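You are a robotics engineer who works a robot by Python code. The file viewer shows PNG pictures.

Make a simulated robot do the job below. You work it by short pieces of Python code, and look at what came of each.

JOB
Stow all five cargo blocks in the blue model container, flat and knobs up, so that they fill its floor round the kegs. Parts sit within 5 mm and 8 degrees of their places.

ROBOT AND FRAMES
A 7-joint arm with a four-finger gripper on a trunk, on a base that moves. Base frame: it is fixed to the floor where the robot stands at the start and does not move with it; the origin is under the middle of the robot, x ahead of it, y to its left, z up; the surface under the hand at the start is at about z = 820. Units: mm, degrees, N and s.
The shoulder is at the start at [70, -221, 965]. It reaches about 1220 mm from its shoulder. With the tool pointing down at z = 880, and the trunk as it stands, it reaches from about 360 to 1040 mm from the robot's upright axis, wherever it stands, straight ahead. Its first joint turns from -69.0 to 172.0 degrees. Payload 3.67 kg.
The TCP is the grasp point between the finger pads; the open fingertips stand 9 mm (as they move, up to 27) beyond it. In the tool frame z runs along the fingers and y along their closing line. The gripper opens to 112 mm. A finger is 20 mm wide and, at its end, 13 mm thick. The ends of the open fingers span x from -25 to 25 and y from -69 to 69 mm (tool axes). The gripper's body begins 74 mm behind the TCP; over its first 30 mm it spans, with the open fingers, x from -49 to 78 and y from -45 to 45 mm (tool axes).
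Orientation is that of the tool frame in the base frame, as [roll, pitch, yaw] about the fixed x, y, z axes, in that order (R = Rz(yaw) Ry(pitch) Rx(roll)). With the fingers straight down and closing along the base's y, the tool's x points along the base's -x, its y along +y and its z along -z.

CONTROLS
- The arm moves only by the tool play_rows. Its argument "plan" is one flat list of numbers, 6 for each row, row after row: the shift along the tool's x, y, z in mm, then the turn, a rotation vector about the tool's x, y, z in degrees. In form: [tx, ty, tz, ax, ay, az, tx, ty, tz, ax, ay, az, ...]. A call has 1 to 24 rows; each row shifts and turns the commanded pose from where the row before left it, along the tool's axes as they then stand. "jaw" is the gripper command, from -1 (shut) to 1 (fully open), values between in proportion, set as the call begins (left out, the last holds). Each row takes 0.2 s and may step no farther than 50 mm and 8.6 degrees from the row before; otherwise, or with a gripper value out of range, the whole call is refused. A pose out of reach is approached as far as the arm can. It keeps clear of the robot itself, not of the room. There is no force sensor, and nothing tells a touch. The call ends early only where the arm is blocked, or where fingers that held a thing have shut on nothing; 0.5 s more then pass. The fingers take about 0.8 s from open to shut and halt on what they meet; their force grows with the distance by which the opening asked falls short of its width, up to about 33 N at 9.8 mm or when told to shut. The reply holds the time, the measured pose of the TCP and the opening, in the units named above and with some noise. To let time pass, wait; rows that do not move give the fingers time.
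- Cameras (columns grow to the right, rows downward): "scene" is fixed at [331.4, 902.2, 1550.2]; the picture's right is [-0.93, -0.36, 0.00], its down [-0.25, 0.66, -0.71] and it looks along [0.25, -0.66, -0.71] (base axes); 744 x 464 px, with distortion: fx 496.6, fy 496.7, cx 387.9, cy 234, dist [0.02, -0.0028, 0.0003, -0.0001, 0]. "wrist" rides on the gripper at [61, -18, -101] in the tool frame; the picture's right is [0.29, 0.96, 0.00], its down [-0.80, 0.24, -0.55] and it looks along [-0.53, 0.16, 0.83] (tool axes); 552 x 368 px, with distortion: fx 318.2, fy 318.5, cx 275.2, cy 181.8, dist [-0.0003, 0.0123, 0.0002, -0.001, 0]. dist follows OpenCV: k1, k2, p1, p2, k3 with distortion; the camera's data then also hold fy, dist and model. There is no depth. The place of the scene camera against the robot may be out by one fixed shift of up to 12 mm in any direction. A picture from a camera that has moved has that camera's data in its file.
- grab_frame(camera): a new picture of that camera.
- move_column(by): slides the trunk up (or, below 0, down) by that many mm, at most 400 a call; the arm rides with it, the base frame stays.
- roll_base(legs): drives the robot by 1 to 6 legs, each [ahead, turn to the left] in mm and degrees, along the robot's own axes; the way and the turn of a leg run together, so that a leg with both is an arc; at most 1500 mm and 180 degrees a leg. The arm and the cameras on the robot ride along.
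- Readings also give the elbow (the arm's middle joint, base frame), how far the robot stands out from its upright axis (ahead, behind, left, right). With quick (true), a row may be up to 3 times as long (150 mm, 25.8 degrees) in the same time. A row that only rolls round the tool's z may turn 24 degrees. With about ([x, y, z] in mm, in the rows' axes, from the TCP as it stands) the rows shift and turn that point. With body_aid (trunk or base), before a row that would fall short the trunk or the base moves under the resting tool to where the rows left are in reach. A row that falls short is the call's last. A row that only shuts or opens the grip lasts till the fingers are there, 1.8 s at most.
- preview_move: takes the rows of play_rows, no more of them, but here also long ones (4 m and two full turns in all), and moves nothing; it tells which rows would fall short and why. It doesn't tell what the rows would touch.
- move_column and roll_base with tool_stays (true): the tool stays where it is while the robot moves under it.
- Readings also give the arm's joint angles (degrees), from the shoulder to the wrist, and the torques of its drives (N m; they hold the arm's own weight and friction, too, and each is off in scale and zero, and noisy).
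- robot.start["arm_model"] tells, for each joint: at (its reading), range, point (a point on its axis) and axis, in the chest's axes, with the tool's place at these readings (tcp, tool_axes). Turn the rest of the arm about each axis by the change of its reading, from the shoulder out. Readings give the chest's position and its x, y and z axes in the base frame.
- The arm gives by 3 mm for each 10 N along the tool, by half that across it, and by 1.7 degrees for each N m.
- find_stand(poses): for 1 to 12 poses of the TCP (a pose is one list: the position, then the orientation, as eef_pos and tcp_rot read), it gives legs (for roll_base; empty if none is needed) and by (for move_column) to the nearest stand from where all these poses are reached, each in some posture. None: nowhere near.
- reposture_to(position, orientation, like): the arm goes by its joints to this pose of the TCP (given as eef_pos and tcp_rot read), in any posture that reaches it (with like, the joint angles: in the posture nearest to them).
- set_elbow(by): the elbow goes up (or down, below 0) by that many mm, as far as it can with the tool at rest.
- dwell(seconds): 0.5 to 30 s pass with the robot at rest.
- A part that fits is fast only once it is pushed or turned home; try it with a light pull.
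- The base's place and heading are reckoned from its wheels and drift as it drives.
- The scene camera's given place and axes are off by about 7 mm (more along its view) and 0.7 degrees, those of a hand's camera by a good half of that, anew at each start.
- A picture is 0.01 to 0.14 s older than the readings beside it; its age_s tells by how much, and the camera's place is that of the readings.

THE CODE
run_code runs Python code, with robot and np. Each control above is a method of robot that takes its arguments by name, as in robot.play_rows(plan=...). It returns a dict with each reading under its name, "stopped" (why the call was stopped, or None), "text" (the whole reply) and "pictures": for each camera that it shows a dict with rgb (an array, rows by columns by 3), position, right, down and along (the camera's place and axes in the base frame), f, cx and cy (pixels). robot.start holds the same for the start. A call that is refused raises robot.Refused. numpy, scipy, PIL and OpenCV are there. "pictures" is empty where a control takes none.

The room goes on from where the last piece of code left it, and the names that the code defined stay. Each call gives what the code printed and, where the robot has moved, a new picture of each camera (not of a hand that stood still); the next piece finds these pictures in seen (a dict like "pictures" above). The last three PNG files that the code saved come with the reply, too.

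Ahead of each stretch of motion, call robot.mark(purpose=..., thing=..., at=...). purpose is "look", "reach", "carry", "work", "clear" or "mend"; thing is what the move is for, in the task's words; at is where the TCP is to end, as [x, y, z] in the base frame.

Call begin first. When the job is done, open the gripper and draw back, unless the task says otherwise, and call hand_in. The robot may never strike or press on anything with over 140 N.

Request:
begin()

```text
The code runs in /workdir/runs/start0.
t: 0.0
eef_pos: [628.8, 94.3, 1097.6]
tcp_rot: [179.9, 0.0, 180.0]
width: 112.1
joint angles: [164.7, -5.9, 30.6, 94.5, -3.0, -69.4, 32.1]
joint torques: [28.97, 13.19, 2.41, -18.06, -0.06, -0.06, 0.01]
elbow: [238.4, -150.2, 1452.7]
trunk travel left (down, up): [-413.0, 427.0]
robot x, y, heading: [-0.6, -0.3, 0.2]
stands out: [692.0, 280.0, 300.0, 300.0]
chest position: [0.2, 0.0, 965.3]
chest axes: [[1.0, 0.0, -0.0001], [0.0, 1.0, 0.0001], [0.0001, -0.0001, 1.0]]
at 0 s; pictures: scene, wrist
```

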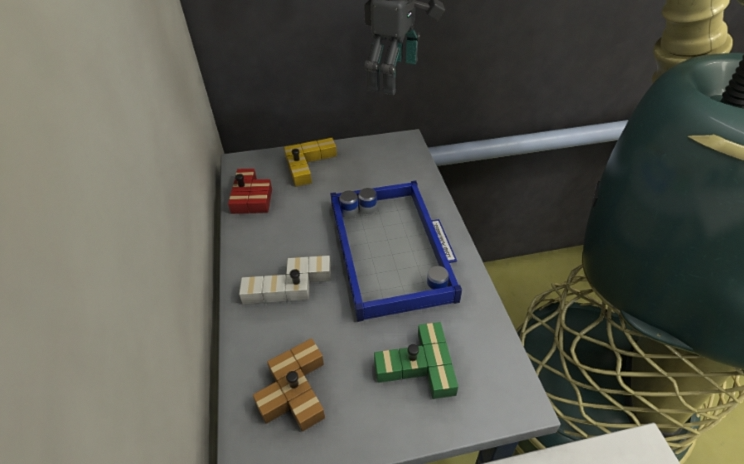

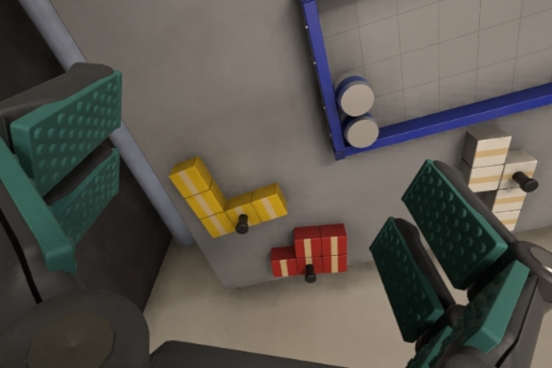

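```python
import numpy as np, cv2
from PIL import Image
S=robot.start
print(S.keys())
for k,v in S.items():
    if k not in('pictures',): print(k,v)
for c,p in S['pictures'].items():
    print(c,{k:v for k,v in p.items() if k!='rgb'})
def up(img,box,s,name):
    x0,y0,x1,y1=box
    im=cv2.resize(img[y0:y1,x0:x1],None,fx=s,fy=s,interpolation=cv2.INTER_CUBIC)
    Image.fromarray(im).save(name)
sc=S['pictures']['scene']; wr=S['pictures']['wrist']
up(sc['rgb'],(210,120,500,440),4,'a.png')
up(wr['rgb'],(0,0,552,368),3,'b.png')
```

```text
dict_keys(['stopped', 'text', 't', 'eef_pos', 'tcp_rot', 'width', 'joint angles', 'joint torques', 'elbow', 'trunk travel left (down, up)', 'robot x, y, heading', 'stands out', 'chest position', 'chest axes', 'pictures', 'arm_model'])
stopped None
text t: 0.0
eef_pos: [628.8, 94.3, 1097.6]
tcp_rot: [179.9, 0.0, 180.0]
width: 112.1
joint angles: [164.7, -5.9, 30.6, 94.5, -3.0, -69.4, 32.1]
joint torques: [28.97, 13.19, 2.41, -18.06, -0.06, -0.06, 0.01]
elbow: [238.4, -150.2, 1452.7]
trunk travel left (down, up): [-413.0, 427.0]
robot x, y, heading: [-0.6, -0.3, 0.2]
stands out: [692.0, 280.0, 300.0, 300.0]
chest position: [0.2, 0.0, 965.3]
chest axes: [[1.0, 0.0, -0.0001], [0.0, 1.0, 0.0001], [0.0001, -0.0001, 1.0]]
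t 0.0
eef_pos [628.8, 94.3, 1097.6]
tcp_rot [179.9, 0.0, 180.0]
width 112.1
joint angles [164.7, -5.9, 30.6, 94.5, -3.0, -69.4, 32.1]
joint torques [28.97, 13.19, 2.41, -18.06, -0.06, -0.06, 0.01]
elbow [238.4, -150.2, 1452.7]
trunk travel left (down, up) [-413.0, 427.0]
robot x, y, heading [-0.6, -0.3, 0.2]
stands out [692.0, 280.0, 300.0, 300.0]
chest position [0.2, 0.0, 965.3]
chest axes [[1.0, 0.0, -0.0001], [0.0, 1.0, 0.0001], [0.0001, -0.0001, 1.0]]
arm_model {'at': [164.7, -5.92, 30.61, 94.52, -2.98, -69.35, 32.06], 'range': [[-66.0, 170.0], [-23.0, 147.0], [-147.0, 147.0], [2.0, 144.0], [-164.0, 164.0], [-115.0, 115.0], [-172.0, 172.0]], 'point': [[69.9, -136.0, 0.1], [69.9, -221.4, 0.1], [110.8, -205.2, 149.8], [236.1, -149.1, 488.9], [369.9, -67.6, 468.9], [628.7, 94.5, 353.9], [628.8, 94.5, 298.9]], 'axis': [[0.0, -1.0, 0.0001], [0.9646, 0.0, -0.2637], [0.2623, 0.1033, 0.9594], [-0.5145, 0.8561, 0.0485], [0.7932, 0.4966, -0.3525], [0.5308, -0.8475, 0.0002], [0.0002, -0.0001, -1.0]], 'slides': [False, False, False, False, False, False, False], 'tcp': [628.8, 94.5, 132.4], 'tool_axes': [[-1.0, 0.0, -0.0002], [0.0, 1.0, -0.0001], [0.0002, -0.0001, -1.0]]}
scene {'position': array([ 331.4,  902.2, 1550.2]), 'right': array([-0.9342, -0.3567,  0.    ]), 'down': array([-0.2526,  0.6616, -0.706 ]), 'along': array([ 0.2518, -0.6596, -0.7082]), 'f': 496.6, 'cx': 387.9, 'cy': 234.0, 'fy': 496.7, 'dist': array([ 0.02  , -0.0028,  0.0003, -0.0001,  0.    ]), 'model': 'radial', 'age_s': 0.098}
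wrist {'position': array([ 568.1,   75.1, 1198.1]), 'right': array([-0.2889,  0.9574,  0.0013]), 'down': array([0.7971, 0.2399, 0.554 ]), 'along': array([ 0.5301,  0.1611, -0.8325]), 'f': 318.2, 'cx': 275.2, 'cy': 181.8, 'fy': 318.5, 'dist': array([-0.0003,  0.0123,  0.0002, -0.001 ,  0.    ]), 'model': 'radial', 'age_s': 0.026}
at 0 s; pictures: a.png, b.png
```

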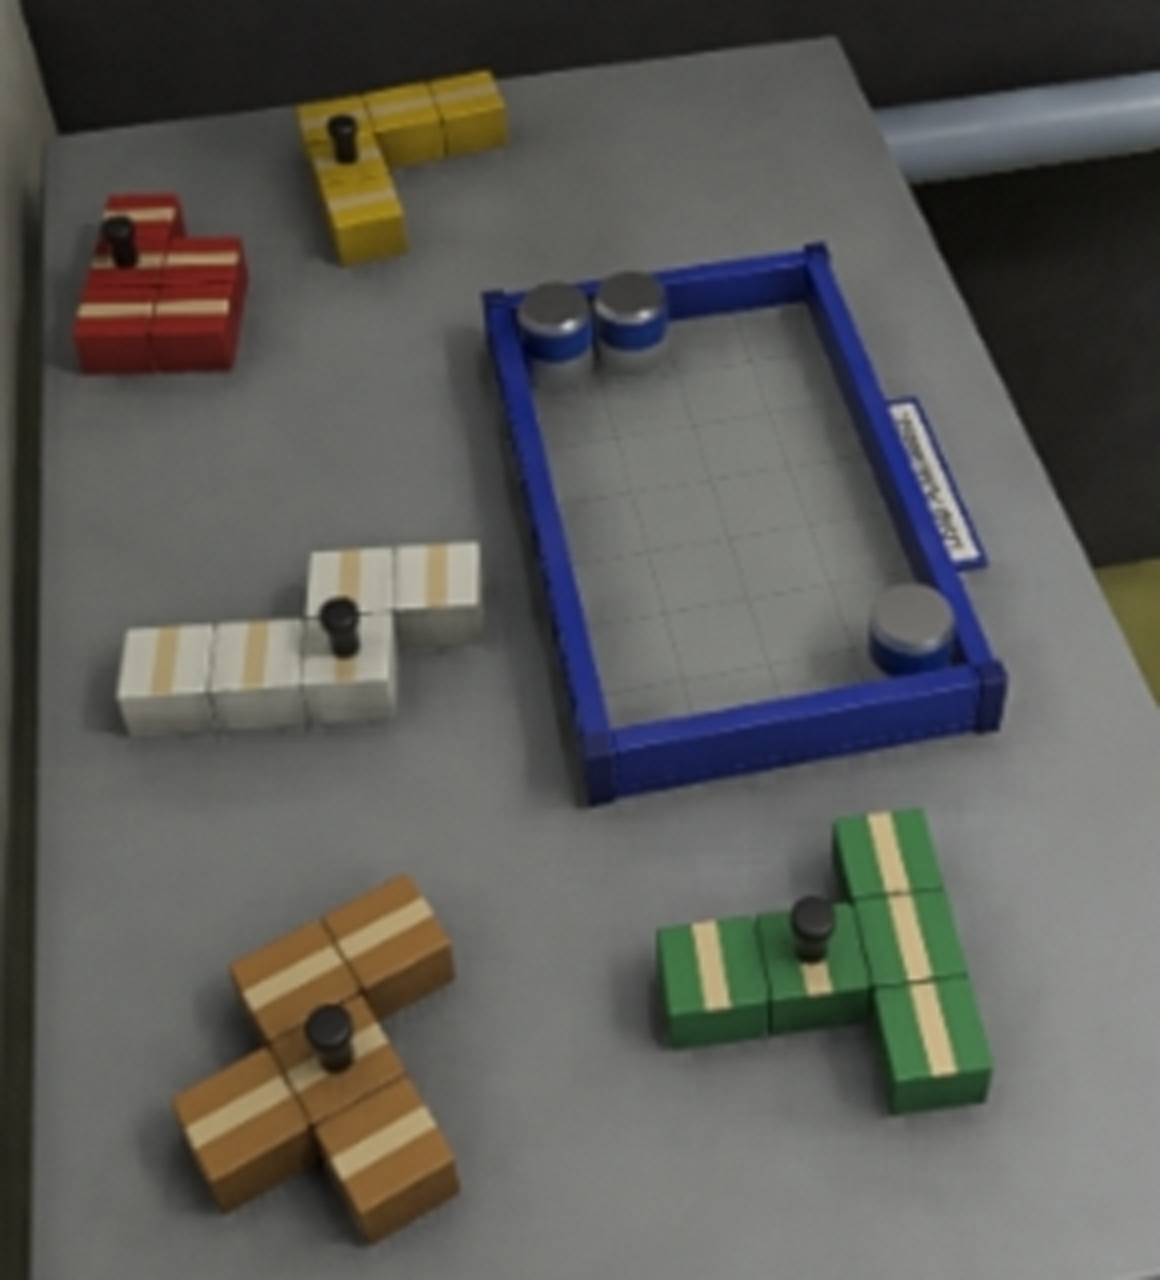

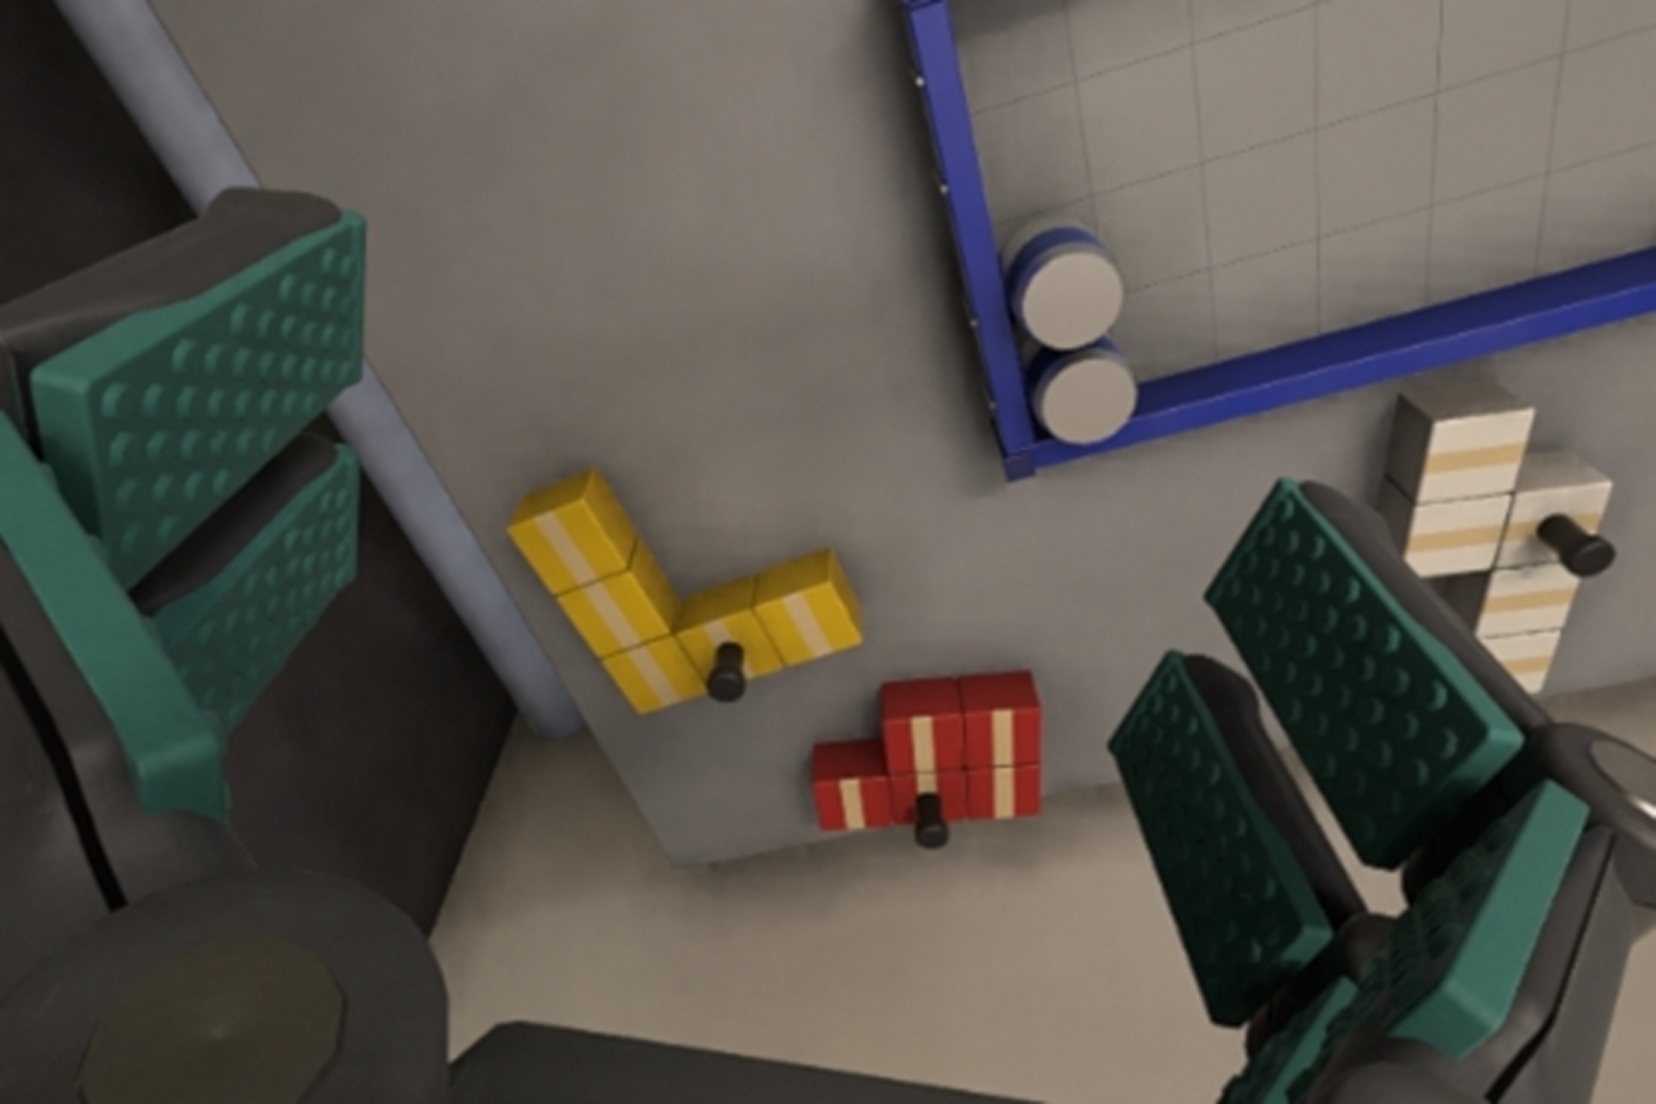

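```python
def avg(cam,n=8):
    ps=[robot.grab_frame(camera=cam)['pictures'][cam] for _ in range(n)]
    p=dict(ps[-1]); p['rgb']=np.mean([q['rgb'].astype(float) for q in ps],0).round().astype(np.uint8)
    for k in('position','right','down','along'): p[k]=np.mean([q[k] for q in ps],0)
    return p
sc0=avg('scene'); wr0=avg('wrist')
def Rm(p): return np.array([p['right'],p['down'],p['along']])
def K(p): return np.array([[p['f'],0,p['cx']],[0,p['fy'],p['cy']],[0,0,1]])
def proj(p,P):
    P=np.atleast_2d(np.array(P,float)); X=(P-p['position'])@Rm(p).T
    return cv2.projectPoints(X,np.zeros(3),np.zeros(3),K(p),np.array(p['dist']))[0].reshape(-1,2)
def ray(p,uv):
    n=cv2.undistortPoints(np.array(uv,float).reshape(-1,1,2),K(p),np.array(p['dist'])).reshape(-1,2)
    d=np.c_[n,np.ones(len(n))]@Rm(p); return d/np.linalg.norm(d,axis=1)[:,None]
def onz(p,uv,z):
    d=ray(p,uv); t=(z-p['position'][2])/d[:,2]; return p['position']+d*t[:,None]
def tri(obs):
    A=np.zeros((3,3));b=np.zeros(3)
    for p,uv in obs:
        d=ray(p,uv)[0];M=np.eye(3)-np.outer(d,d);A+=M;b+=M@p['position']
    X=np.linalg.solve(A,b); return X,[np.round(proj(p,X)[0]-uv,1) for p,uv in obs]
up(sc0['rgb'],(320,170,475,330),8,'a.png')
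up(sc0['rgb'],(220,130,350,220),10,'b.png')
up(sc0['rgb'],(230,245,470,440),6,'c.png')
print(wr0['position'],wr0['along'])
```

```text
[ 568.1   75.1 1198.1] [ 0.5301  0.1611 -0.8325]
at 0 s; pictures: a.png, b.png, c.png
```

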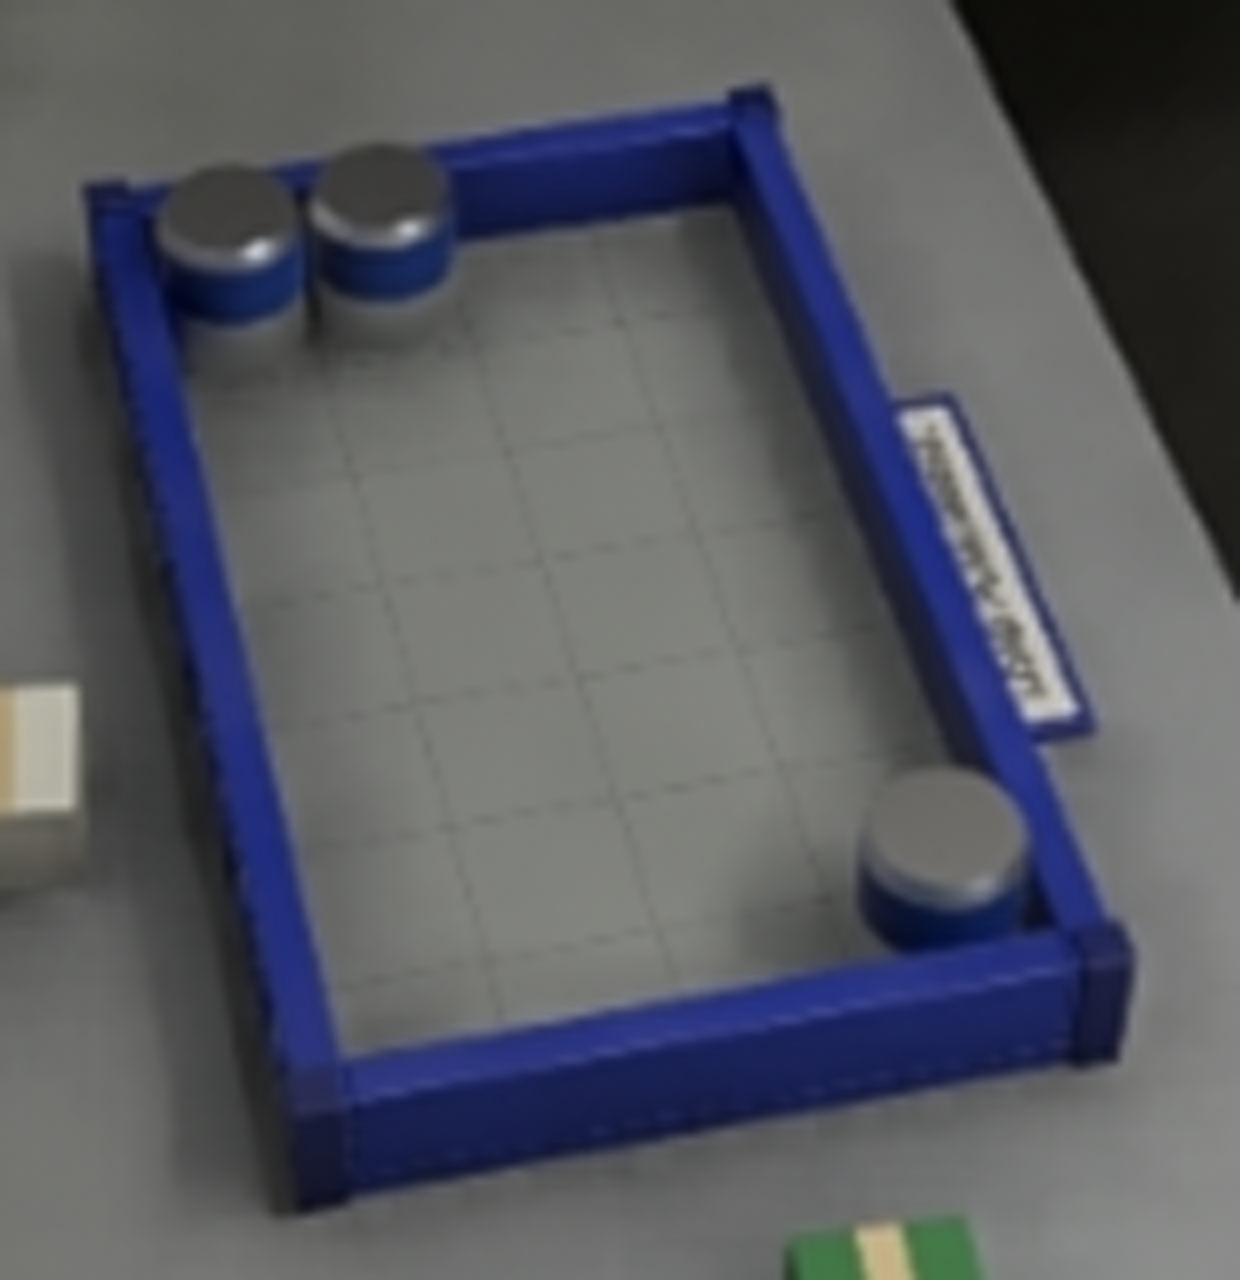

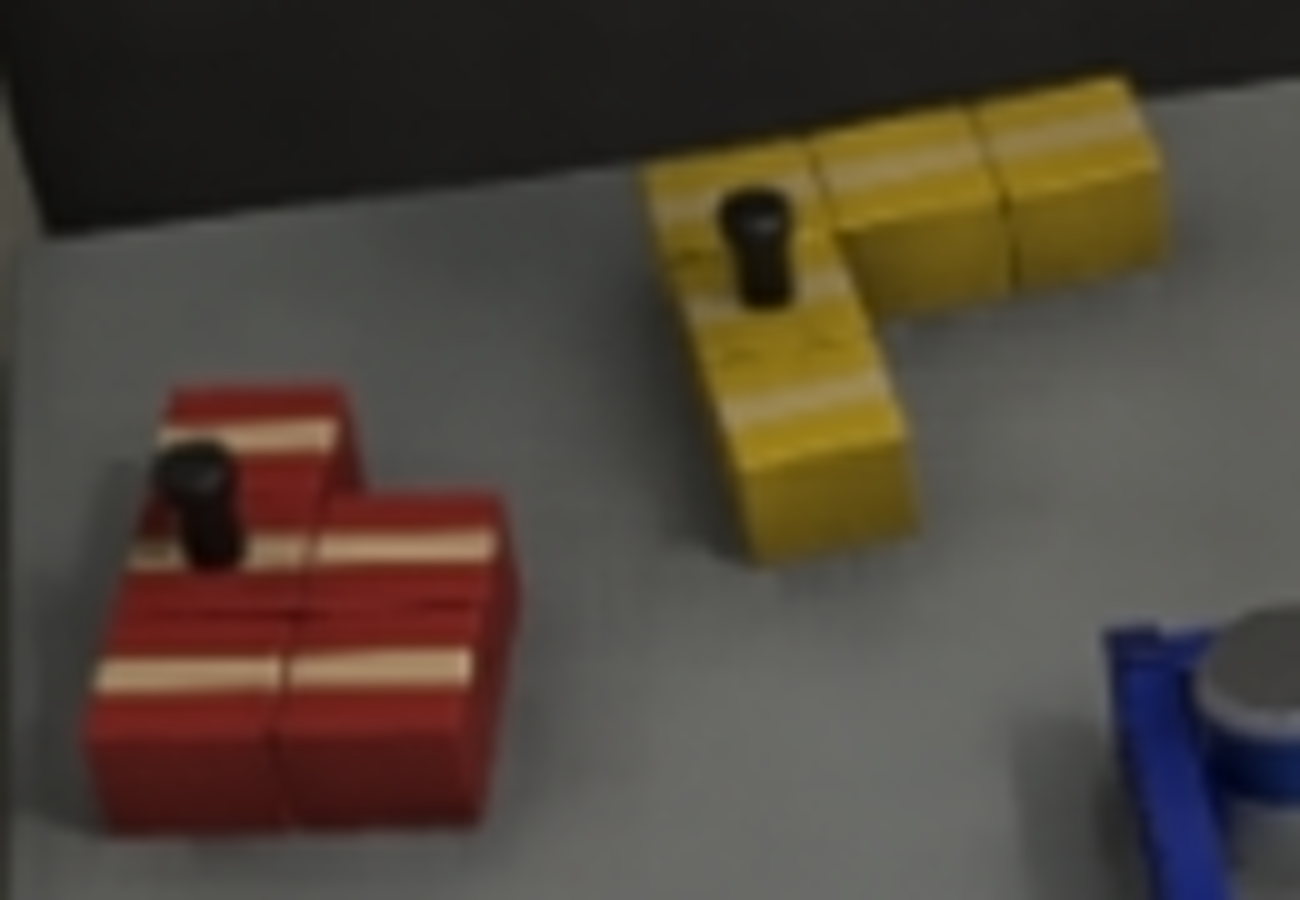

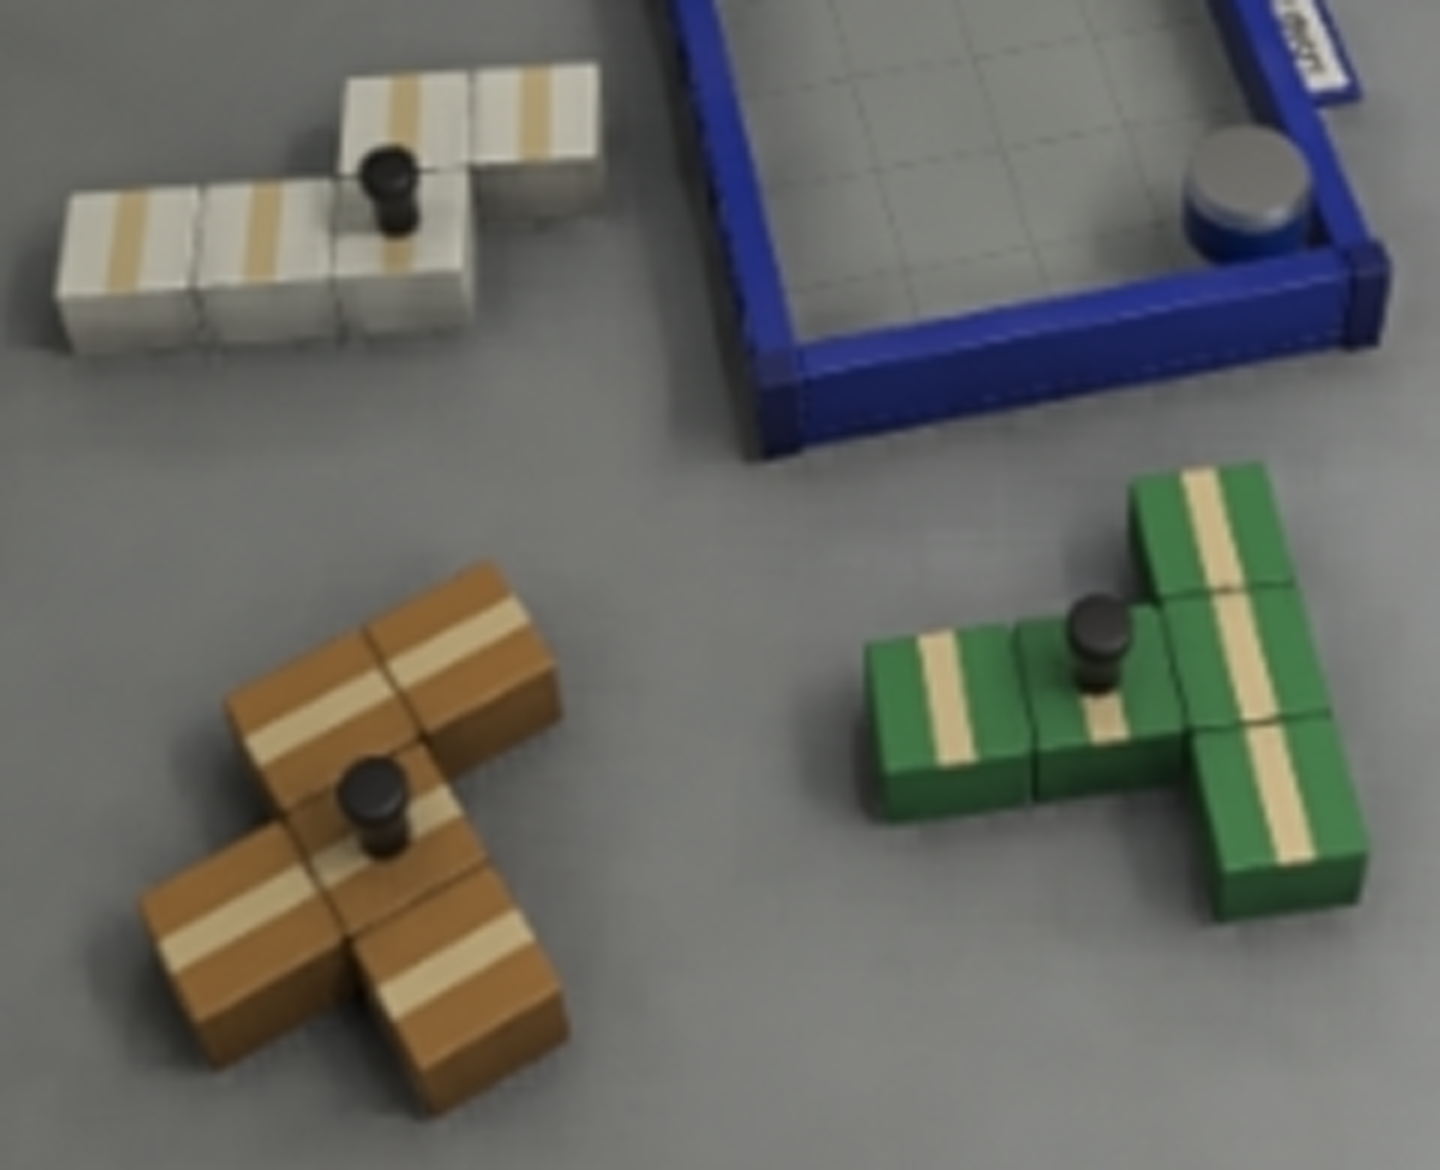

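```python
def px(x,y,x0,y0,s): return np.array([(x+.5)/s-.5+x0,(y+.5)/s-.5+y0])
A=lambda x,y:px(x,y,320,170,8); B=lambda x,y:px(x,y,220,130,10); C=lambda x,y:px(x,y,230,245,6); W=lambda x,y:px(x,y,0,0,3)
pairs={'keg1':(A(228,212),W(1085,400)),'keg2':(A(380,188),W(1072,298)),
'yknob':(B(756,208),W(726,686)),'rknob':(B(197,466),W(932,834)),'wknob':(C(389,168),W(1594,556)),
'y1':(B(1125,75),W(508,528)),'y2':(B(640,168),W(641,713)),'y3':(B(742,470),W(862,641)),'y4':(B(905,435),W(830,585)),
'r1':(B(85,738),W(1041,814)),'r2':(B(465,728),W(1040,706)),'r3':(B(174,388),W(822,830)),
'w1':(C(598,63),W(1436,420)),'w2':(C(599,157),W(1534,408)),
'g11':(A(356,475),W(1210,265)),'g22':(A(510,450),W(1202,163)),'g23':(A(544,560),W(1317,127)),'g24':(A(580,678),W(1438,91)),'g14':(A(416,706),W(1432,207))}
for k,(a,b) in pairs.items():
    X,e=tri([(sc0,a),(wr0,b)]);print(k,X.round(1),e)
def top(p,z,x0,x1,y0,y1,s=2):
    xs=np.arange(x1,x0,-1/s);ys=np.arange(y1,y0,-1/s)
    Y,X=np.meshgrid(ys,xs);P=np.c_[X.ravel(),Y.ravel(),np.full(X.size,z)]
    uv=proj(p,P).astype(np.float32).reshape(*X.shape,2)
    return cv2.remap(p['rgb'],uv[...,0],uv[...,1],cv2.INTER_CUBIC)
Image.fromarray(top(sc0,848,380,900,-350,560,1.5)).save('a.png')
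Image.fromarray(top(wr0,848,380,900,-350,560,1.5)).save('b.png')
up(sc0['rgb'],(340,0,460,110),10,'c.png')
```

```text
keg1 [682.9 207.4 882.8] [array([0.6, 0.3]), array([-0.3,  1.3])]
keg2 [649.3 186.3 884.4] [array([0.6, 0.2]), array([-0.3,  1.4])]
yknob [852.6 114.5 888.2] [array([1.3, 1.3]), array([-0.9,  3. ])]
rknob [921.6 235.8 884.7] [array([1.3, 1.5]), array([-0.7,  2.7])]
wknob [686. 430. 884.] [array([0.7, 0.4]), array([-0.3,  1.1])]
y1 [811.6  11.1 868.7] [array([1.3, 1.1]), array([-0.8,  3.1])]
y2 [903.7  82.5 864.2] [array([1.4, 1.6]), array([-1.1,  3.2])]
y3 [830.1 170.6 862.6] [array([1.1, 0.9]), array([-0.6,  2.2])]
y4 [802.5 147.3 863.7] [array([0.8, 0.7]), array([-0.4,  1.7])]
r1 [915.4 297.1 861.1] [array([1.2, 1.1]), array([-0.5,  2. ])]
r2 [844.5 265.3 860.8] [array([1. , 0.8]), array([-0.4,  1.8])]
r3 [962.2 190.6 861.2] [array([1.4, 1.6]), array([-0.8,  2.8])]
w1 [658.7 351.7 860.6] [array([0.5, 0.2]), array([-0.2,  0.8])]
w2 [643.  385.5 859.2] [array([0.1, 0. ]), array([-0. ,  0.2])]
g11 [633.1 245.7 841.3] [array([0.4, 0.1]), array([-0.2,  0.8])]
g22 [600.5 224.1 842.3] [array([-0.1, -0. ]), array([ 0. , -0.2])]
g23 [578.6 256.8 841.3] [array([-0.1, -0. ]), array([ 0. , -0.1])]
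g24 [556.8 290.2 840.4] [array([-0.2, -0. ]), array([ 0.1, -0.4])]
g14 [590.3 312.7 840.2] [array([-0.1, -0. ]), array([ 0.1, -0.1])]
at 0 s; pictures: a.png, b.png, c.png
```

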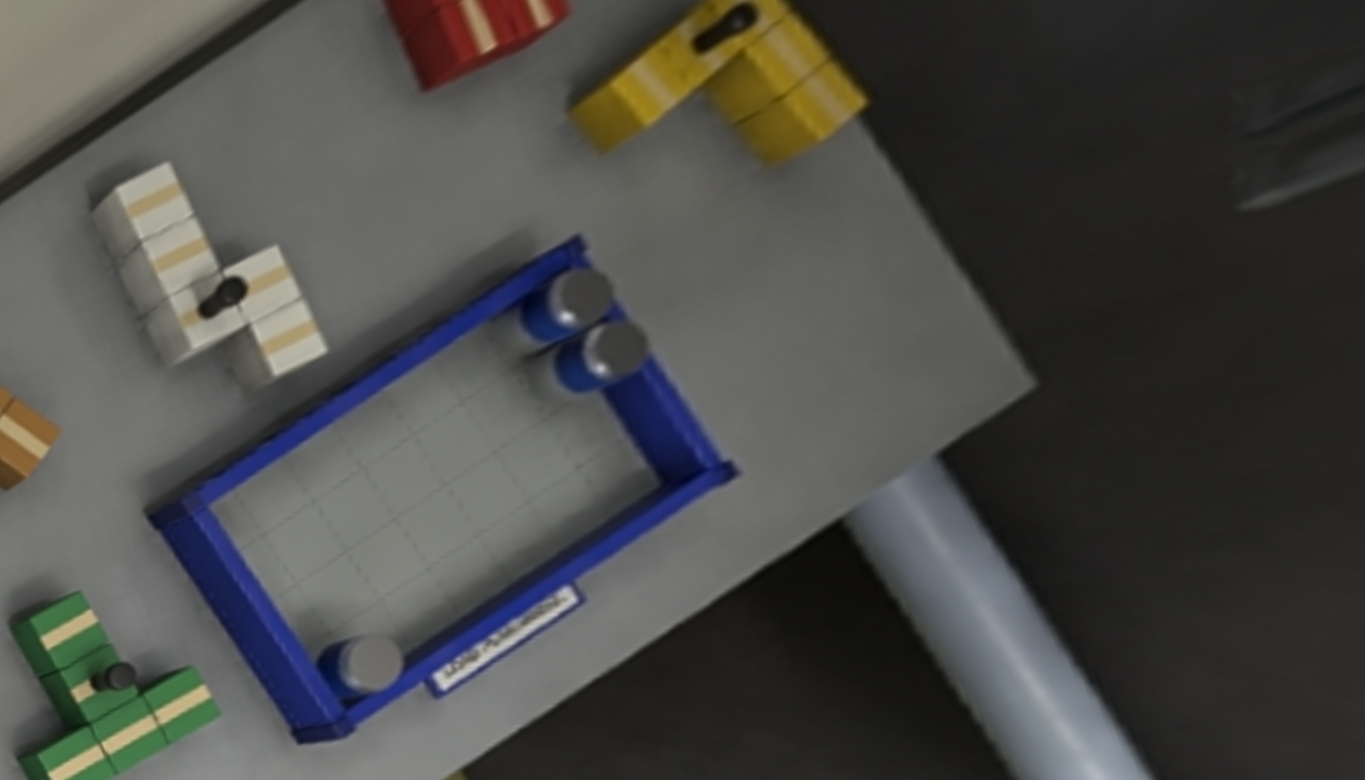

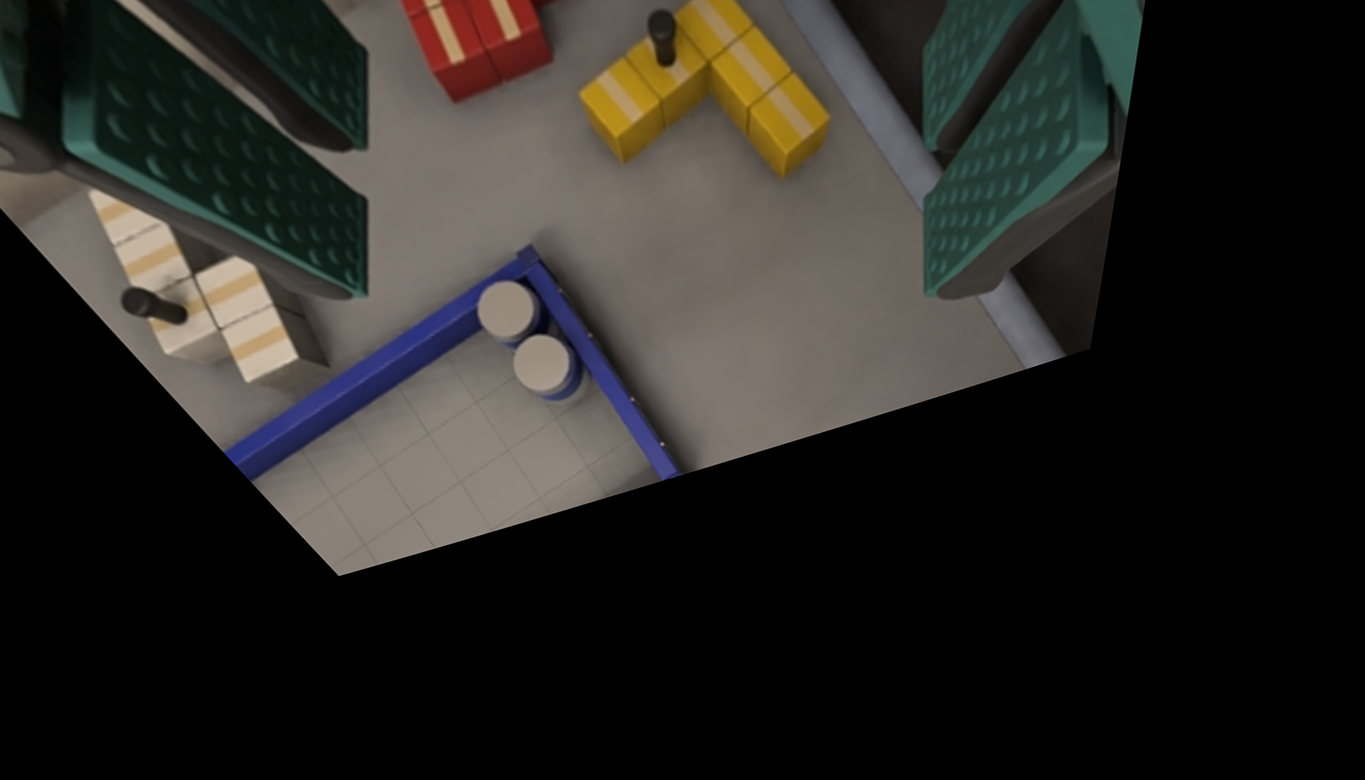

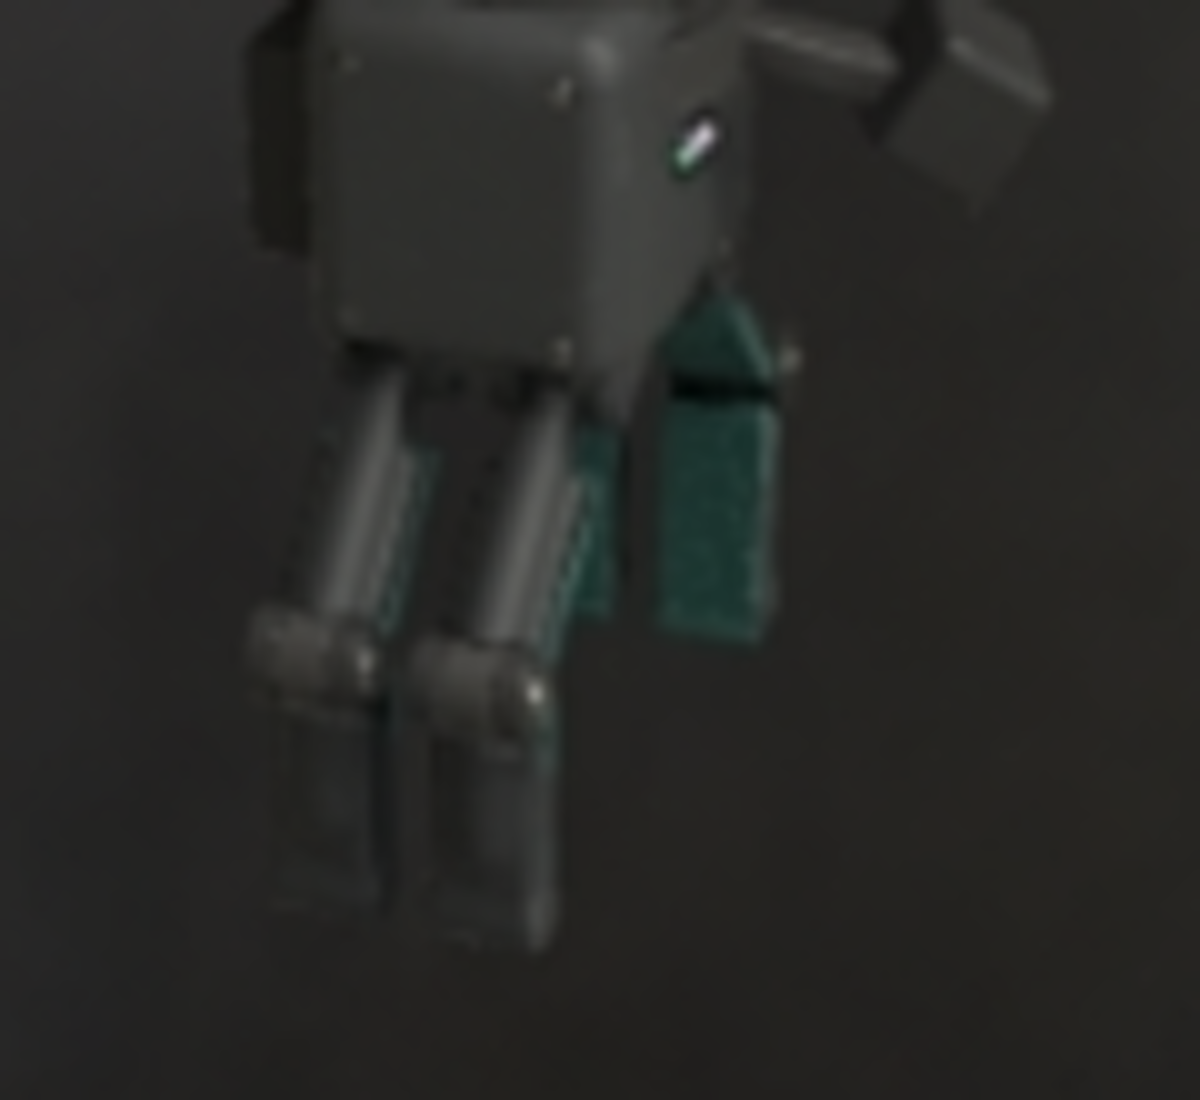

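```python
print(onz(sc0,[A(946,826),A(228,212),A(380,188)],883))
print(onz(sc0,[A(356,475),A(510,450),A(660,426),A(450,828),A(618,797),A(780,768),A(490,960),A(660,932),A(626,322),A(735,200)],841))
PC={'yellow':([(0,0),(0,1),(0,2),(1,0),(2,0)],(1,0)),'red':([(0,0),(1,0),(1,1),(2,0),(2,1)],(1,0)),
'white':([(0,2),(0,3),(1,0),(1,1),(1,2)],(1,2)),'orange':([(0,1),(0,2),(1,0),(1,1),(2,1)],(1,1)),'green':([(0,2),(1,0),(1,1),(1,2),(2,2)],(1,1))}
# (row,col) is right-handed seen from above
CELLS={k:[(r-kn[0],c-kn[1]) for r,c in v] for k,(v,kn) in PC.items()}
free={(r,c) for r in range(7) for c in range(4)}-{(0,0),(0,1),(6,3)}
def rot(cs,k):
    for _ in range(k): cs=[(-c,r) for r,c in cs]
    return cs
sols=[]
def solve(free,left,cur):
    if not left: sols.append(cur);return
    f=min(free)
    for n in left:
        for k in range(4):
            cs=rot(CELLS[n],k);m=min(cs);o=(f[0]-m[0],f[1]-m[1])
            s={(r+o[0],c+o[1]) for r,c in cs}
            if s<=free: solve(free-s,[x for x in left if x!=n],cur+[(n,k,o,s)])
solve(free,list(PC),[])
for s in sols:
    g=[['.']*4 for _ in range(7)]
    for n,k,o,cs in s:
        for r,c in cs:g[r][c]=n[0].upper() if (r,c)==o else n[0]
    print([(n,k,o) for n,k,o,_ in s]);print('\n'.join(' '.join(x) for x in g))
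im=cv2.resize(sc0['rgb'][212:268,425:462],None,fx=14,fy=14,interpolation=cv2.INTER_LANCZOS4)
Image.fromarray(top(sc0,840,400,520,130,300,8)).rotate(-33).save('a.png')
```

```text
[[452.19880967 339.52028433 883.        ]
 [684.24470496 207.23194075 883.        ]
 [651.45257798 184.56101484 883.        ]]
[[634.11330461 245.38733274 841.        ]
 [600.79427212 222.88424199 841.        ]
 [567.88315705 200.80977661 841.        ]
 [567.89516272 346.04746069 841.        ]
 [534.50896225 323.07846982 841.        ]
 [501.76628451 300.87126764 841.        ]
 [544.8237582  379.15790389 841.        ]
 [511.55801088 357.77519713 841.        ]
 [589.74121447 166.56443697 841.        ]
 [578.88936874 109.39191367 841.        ]]
[('white', 0, (1, 2)), ('green', 0, (2, 2)), ('orange', 1, (3, 1)), ('yellow', 1, (6, 1)), ('red', 1, (5, 2))]
. . w w
w w W g
o g G g
o O o g
y o r r
y r R r
y Y y .
at 0 s; pictures: a.png
```

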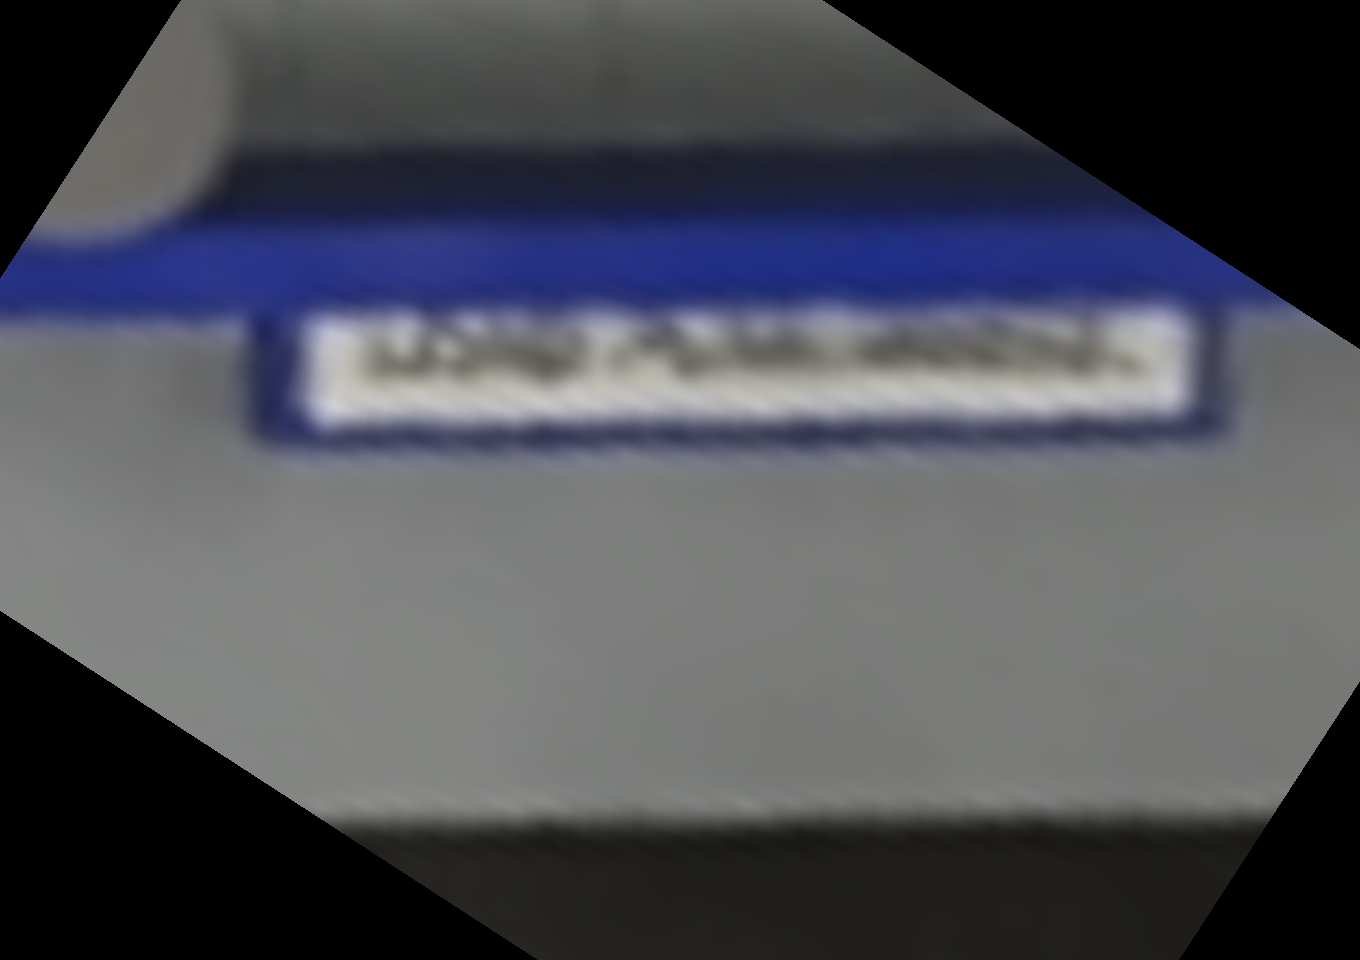

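```python
from scipy.spatial.transform import Rotation as Rot
from scipy.optimize import least_squares
SOL={n:(k,o) for n,k,o,_ in sols[0]}
def toolR(r): return Rot.from_euler('xyz',r,degrees=True).as_matrix()
# parameters: name -> value ; priors: name -> (mean, sigma)
Q={};PRI={}
def add(n,v,s=None,m=None):
    Q[n]=float(v)
    if s: PRI[n]=(v if m is None else m,s)
for i in range(3):
    add(f's_t{i}',0,8);add(f's_r{i}',0,.5);add(f'w_t{i}',0,2.5);add(f'w_r{i}',0,.3)
add('zt',830,10,820);add('fl',4,5);add('H',25,10);add('p',40,5);add('g',1,1);add('tw',4.5,2);add('kh',26,10);add('kr',8,3);add('ks',6,3)
add('wh',30,10);add('wg',1,2);add('wt',10,3);add('kegh',50,10);add('kegr',17,3)
init={'yellow':(852,114,129),'red':(921,236,114),'white':(686,430,115),'orange':(590,580,142),'green':(448,490,121),'box':(570,272,123.5)}
for n,v in init.items():
    for a,b in zip('xya',v): add(n+'_'+a,b,100)
def cam(v,q):
    p=v['p'];k=v['k'];R=Rm(p)
    U,_,Vt=np.linalg.svd(R);R=U@Vt
    t=np.array([q[f'{k}_t{i}'] for i in range(3)]);r=np.radians([q[f'{k}_r{i}'] for i in range(3)])
    if v['id']+'_t0' in q:
        t=t+np.array([q[f"{v['id']}_t{i}"] for i in range(3)]);r=r+np.radians([q[f"{v['id']}_r{i}"] for i in range(3)])
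    R2=cv2.Rodrigues(r)[0].T@R
    o={kk:p[kk] for kk in('f','fy','cx','cy','dist','rgb')}
    o.update(position=p['position']+R.T@t,right=R2[0],down=R2[1],along=R2[2]);return o
def proj(p,P):
    P=np.atleast_2d(np.array(P,float)); X=(P-p['position'])@Rm(p).T
    z=np.maximum(X[:,2],1e-3);x=X[:,0]/z;y=X[:,1]/z;k1,k2,p1,p2,k3=p['dist'];r2=x*x+y*y;f=1+k1*r2+k2*r2*r2
    return np.c_[p['f']*(x*f+2*p1*x*y+p2*(r2+2*x*x))+p['cx'],p['fy']*(y*f+p1*(r2+2*y*y)+2*p2*x*y)+p['cy']]
def Rz(a): a=np.radians(a);return np.array([[np.cos(a),-np.sin(a),0],[np.sin(a),np.cos(a),0],[0,0,1]])
def world(key,L,q):
    R=Rz(q[key+'_a'])
    if key+'_rx' in q: R=cv2.Rodrigues(np.radians([q[key+'_rx'],q[key+'_ry'],0]))[0]@R
    return np.atleast_2d(L)@R.T+[q[key+'_x'],q[key+'_y'],q['zt']+q.get(key+'_z',0)+(q['fl'] if key.endswith('In') else 0)]
V0={'id':'v0','k':'s','p':sc0};V1={'id':'v1','k':'w','p':wr0}
# corner: (u,v,su,sv,top)
def cn(u,v,su,sv,t=1): return lambda q:[u*q['p']-su*q['g'],v*q['p']-sv*q['g'],t*q['H']]
kn=lambda q:[0,0,q['H']+q['kh']]
def gr(r,c): return lambda q:[(r-3.5)*q['p'],(c-2)*q['p'],q['fl']]
def kg(r,c): return lambda q:[(r-3)*q['p'],(c-1.5)*q['p'],q['kegh']]
pts=[(V0,'box',kg(0,0),A(228,212)),(V1,'box',kg(0,0),W(1085,400)),(V0,'box',kg(0,1),A(380,188)),(V1,'box',kg(0,1),W(1072,298)),(V0,'box',kg(6,3),A(946,826))]
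for (r,c),a in {(2,1):(356,475),(2,2):(510,450),(2,3):(660,426),(3,2):(544,560),(4,2):(580,678),(4,1):(416,706),(5,1):(450,828),(5,2):(618,797),(5,3):(780,768),(6,1):(487,962),(6,2):(660,932),(1,3):(626,322)}.items(): pts.append((V0,'box',gr(r,c),A(*a)))
for (r,c),a in {(2,1):(1210,265),(2,2):(1202,163),(3,2):(1317,127),(4,2):(1438,91),(4,1):(1432,207),(2,3):(1192,43),(1,3):(1073,82),(5,2):(1564,54),(5,1):(1550,174)}.items(): pts.append((V1,'box',gr(r,c),W(*a)))
pts+=[(V0,'yellow',kn,B(756,208)),(V1,'yellow',kn,W(726,686)),(V0,'red',kn,B(197,466)),(V1,'red',kn,W(932,834)),(V0,'white',kn,C(389,168)),(V1,'white',kn,W(1594,556)),(V0,'orange',kn,C(373,785)),(V0,'green',kn,C(1099,620)),
(V0,'yellow',cn(-1.5,2.5,-1,1),B(1125,75)),(V1,'yellow',cn(-1.5,2.5,-1,1),W(508,528)),(V0,'yellow',cn(-1.5,-.5,-1,-1),B(640,168)),(V1,'yellow',cn(-1.5,-.5,-1,-1),W(641,713)),
(V0,'yellow',cn(1.5,-.5,1,-1),B(742,470)),(V1,'yellow',cn(1.5,-.5,1,-1),W(862,641)),(V0,'yellow',cn(1.5,.5,1,1),B(905,435)),(V1,'yellow',cn(1.5,.5,1,1),W(830,585)),(V1,'yellow',cn(1.5,.5,1,1,0),W(831,548)),(V0,'yellow',cn(1.5,.5,1,1,0),B(917,535)),(V1,'yellow',cn(-.5,2.5,1,1,0),W(596,469)),
(V0,'red',cn(1.5,-.5,1,-1),B(85,738)),(V1,'red',cn(1.5,-.5,1,-1),W(1041,814)),(V0,'red',cn(1.5,1.5,1,1),B(465,728)),(V1,'red',cn(1.5,1.5,1,1),W(1040,706)),(V0,'red',cn(-1.5,-.5,-1,-1),B(174,388)),(V1,'red',cn(-1.5,-.5,-1,-1),W(822,830)),(V0,'red',cn(1.5,1.5,1,1,0),B(482,826)),(V1,'red',cn(1.5,1.5,1,1,0),W(1031,672)),
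(V0,'white',cn(-1.5,1.5,-1,1),C(598,63)),(V1,'white',cn(-1.5,1.5,-1,1),W(1436,420)),(V0,'white',cn(-.5,1.5,1,1),C(599,157)),(V1,'white',cn(-.5,1.5,1,1),W(1534,408)),(V0,'white',cn(.5,-2.5,1,-1),C(56,297)),(V0,'white',cn(-.5,-2.5,-1,-1),C(72,194)),(V1,'white',cn(.5,.5,1,1),W(1611,479)),
(V0,'orange',cn(-1.5,1.5,-1,1),C(490,561)),(V0,'orange',cn(-1.5,-.5,-1,-1),C(224,697)),(V0,'orange',cn(-.5,-1.5,-1,-1),C(138,900)),(V0,'orange',cn(1.5,.5,1,1),C(562,987)),(V0,'orange',cn(1.5,-.5,1,-1,0),C(435,1118)),(V0,'orange',cn(.5,-1.5,1,-1,0),C(220,1070)),
(V0,'green',cn(-1.5,1.5,-1,1),C(1263,462)),(V0,'green',cn(-1.5,.5,-1,-1),C(1130,478)),(V0,'green',cn(-.5,-1.5,-1,-1),C(864,643)),(V0,'green',cn(1.5,1.5,1,1),C(1369,850)),(V0,'green',cn(1.5,.5,1,-1,0),C(1216,922)),(V0,'green',cn(1.5,1.5,1,1,0),C(1360,903))]
def fit(resf,names=None,loss='linear'):
    names=names or list(Q)
    def f(x):
        q=dict(Q);q.update(zip(names,x))
        r=resf(q)
        if loss!='linear': r=np.sign(r)*np.sqrt(2*np.log1p(r*r/2))
        return np.r_[r,[(q[n]-PRI[n][0])/PRI[n][1] for n in names if n in PRI]]
    s=least_squares(f,[Q[n] for n in names],x_scale='jac',max_nfev=25)
    Q.update(zip(names,map(float,s.x)));sd=np.sqrt(np.diag(np.linalg.pinv(s.jac.T@s.jac)))
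    return dict(zip(names,sd))
def rp(q):
    cs={v['id']:cam(v,q) for v in(V0,V1)}
    return np.concatenate([(proj(cs[v['id']],world(k,f(q),q))[0]-uv)/.4 for v,k,f,uv in pts])
sd=fit(rp)
def show(sd,skip='v'): print('; '.join(f'{n} {Q[n]:.2f}±{s:.2f}' for n,s in sd.items() if not n.startswith(skip)))
show(sd);print(np.std(rp(Q))*.4,np.abs(rp(Q)).max()*.4)
up(wr0['rgb'],(455,120,552,235),11,'a.png');up(wr0['rgb'],(160,145,355,290),8,'b.png')
```

```text
s_t0 -0.82±4.39; s_r0 -0.38±0.11; w_t0 -0.22±2.47; w_r0 0.04±0.15; s_t1 4.17±4.02; s_r1 -0.08±0.21; w_t1 0.07±2.39; w_r1 -0.26±0.18; s_t2 1.58±7.14; s_r2 0.08±0.21; w_t2 -0.26±2.35; w_r2 -0.19±0.20; zt 822.31±4.18; fl 6.77±0.70; H 27.48±0.52; p 40.25±0.35; g 1.46±0.13; tw 4.50±2.00; kh 25.10±0.42; kr 8.00±3.00; ks 6.00±3.00; wh 30.00±10.00; wg 1.00±2.00; wt 10.00±3.00; kegh 49.01±0.94; kegr 17.00±3.00; yellow_x 860.24±3.77; yellow_y 114.30±2.88; yellow_a 129.69±0.30; red_x 927.83±4.25; red_y 238.33±3.06; red_a 113.67±0.35; white_x 687.95±3.08; white_y 435.21±3.53; white_a 115.76±0.33; orange_x 596.25±3.20; orange_y 612.70±4.63; orange_a 143.90±0.33; green_x 444.17±3.04; green_y 505.83±3.98; green_a 119.57±0.34; box_x 568.58±2.62; box_y 277.34±2.73; box_a 123.54±0.25
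0.2982357874363865 0.8827106035219856
at 0 s; pictures: a.png, b.png
```

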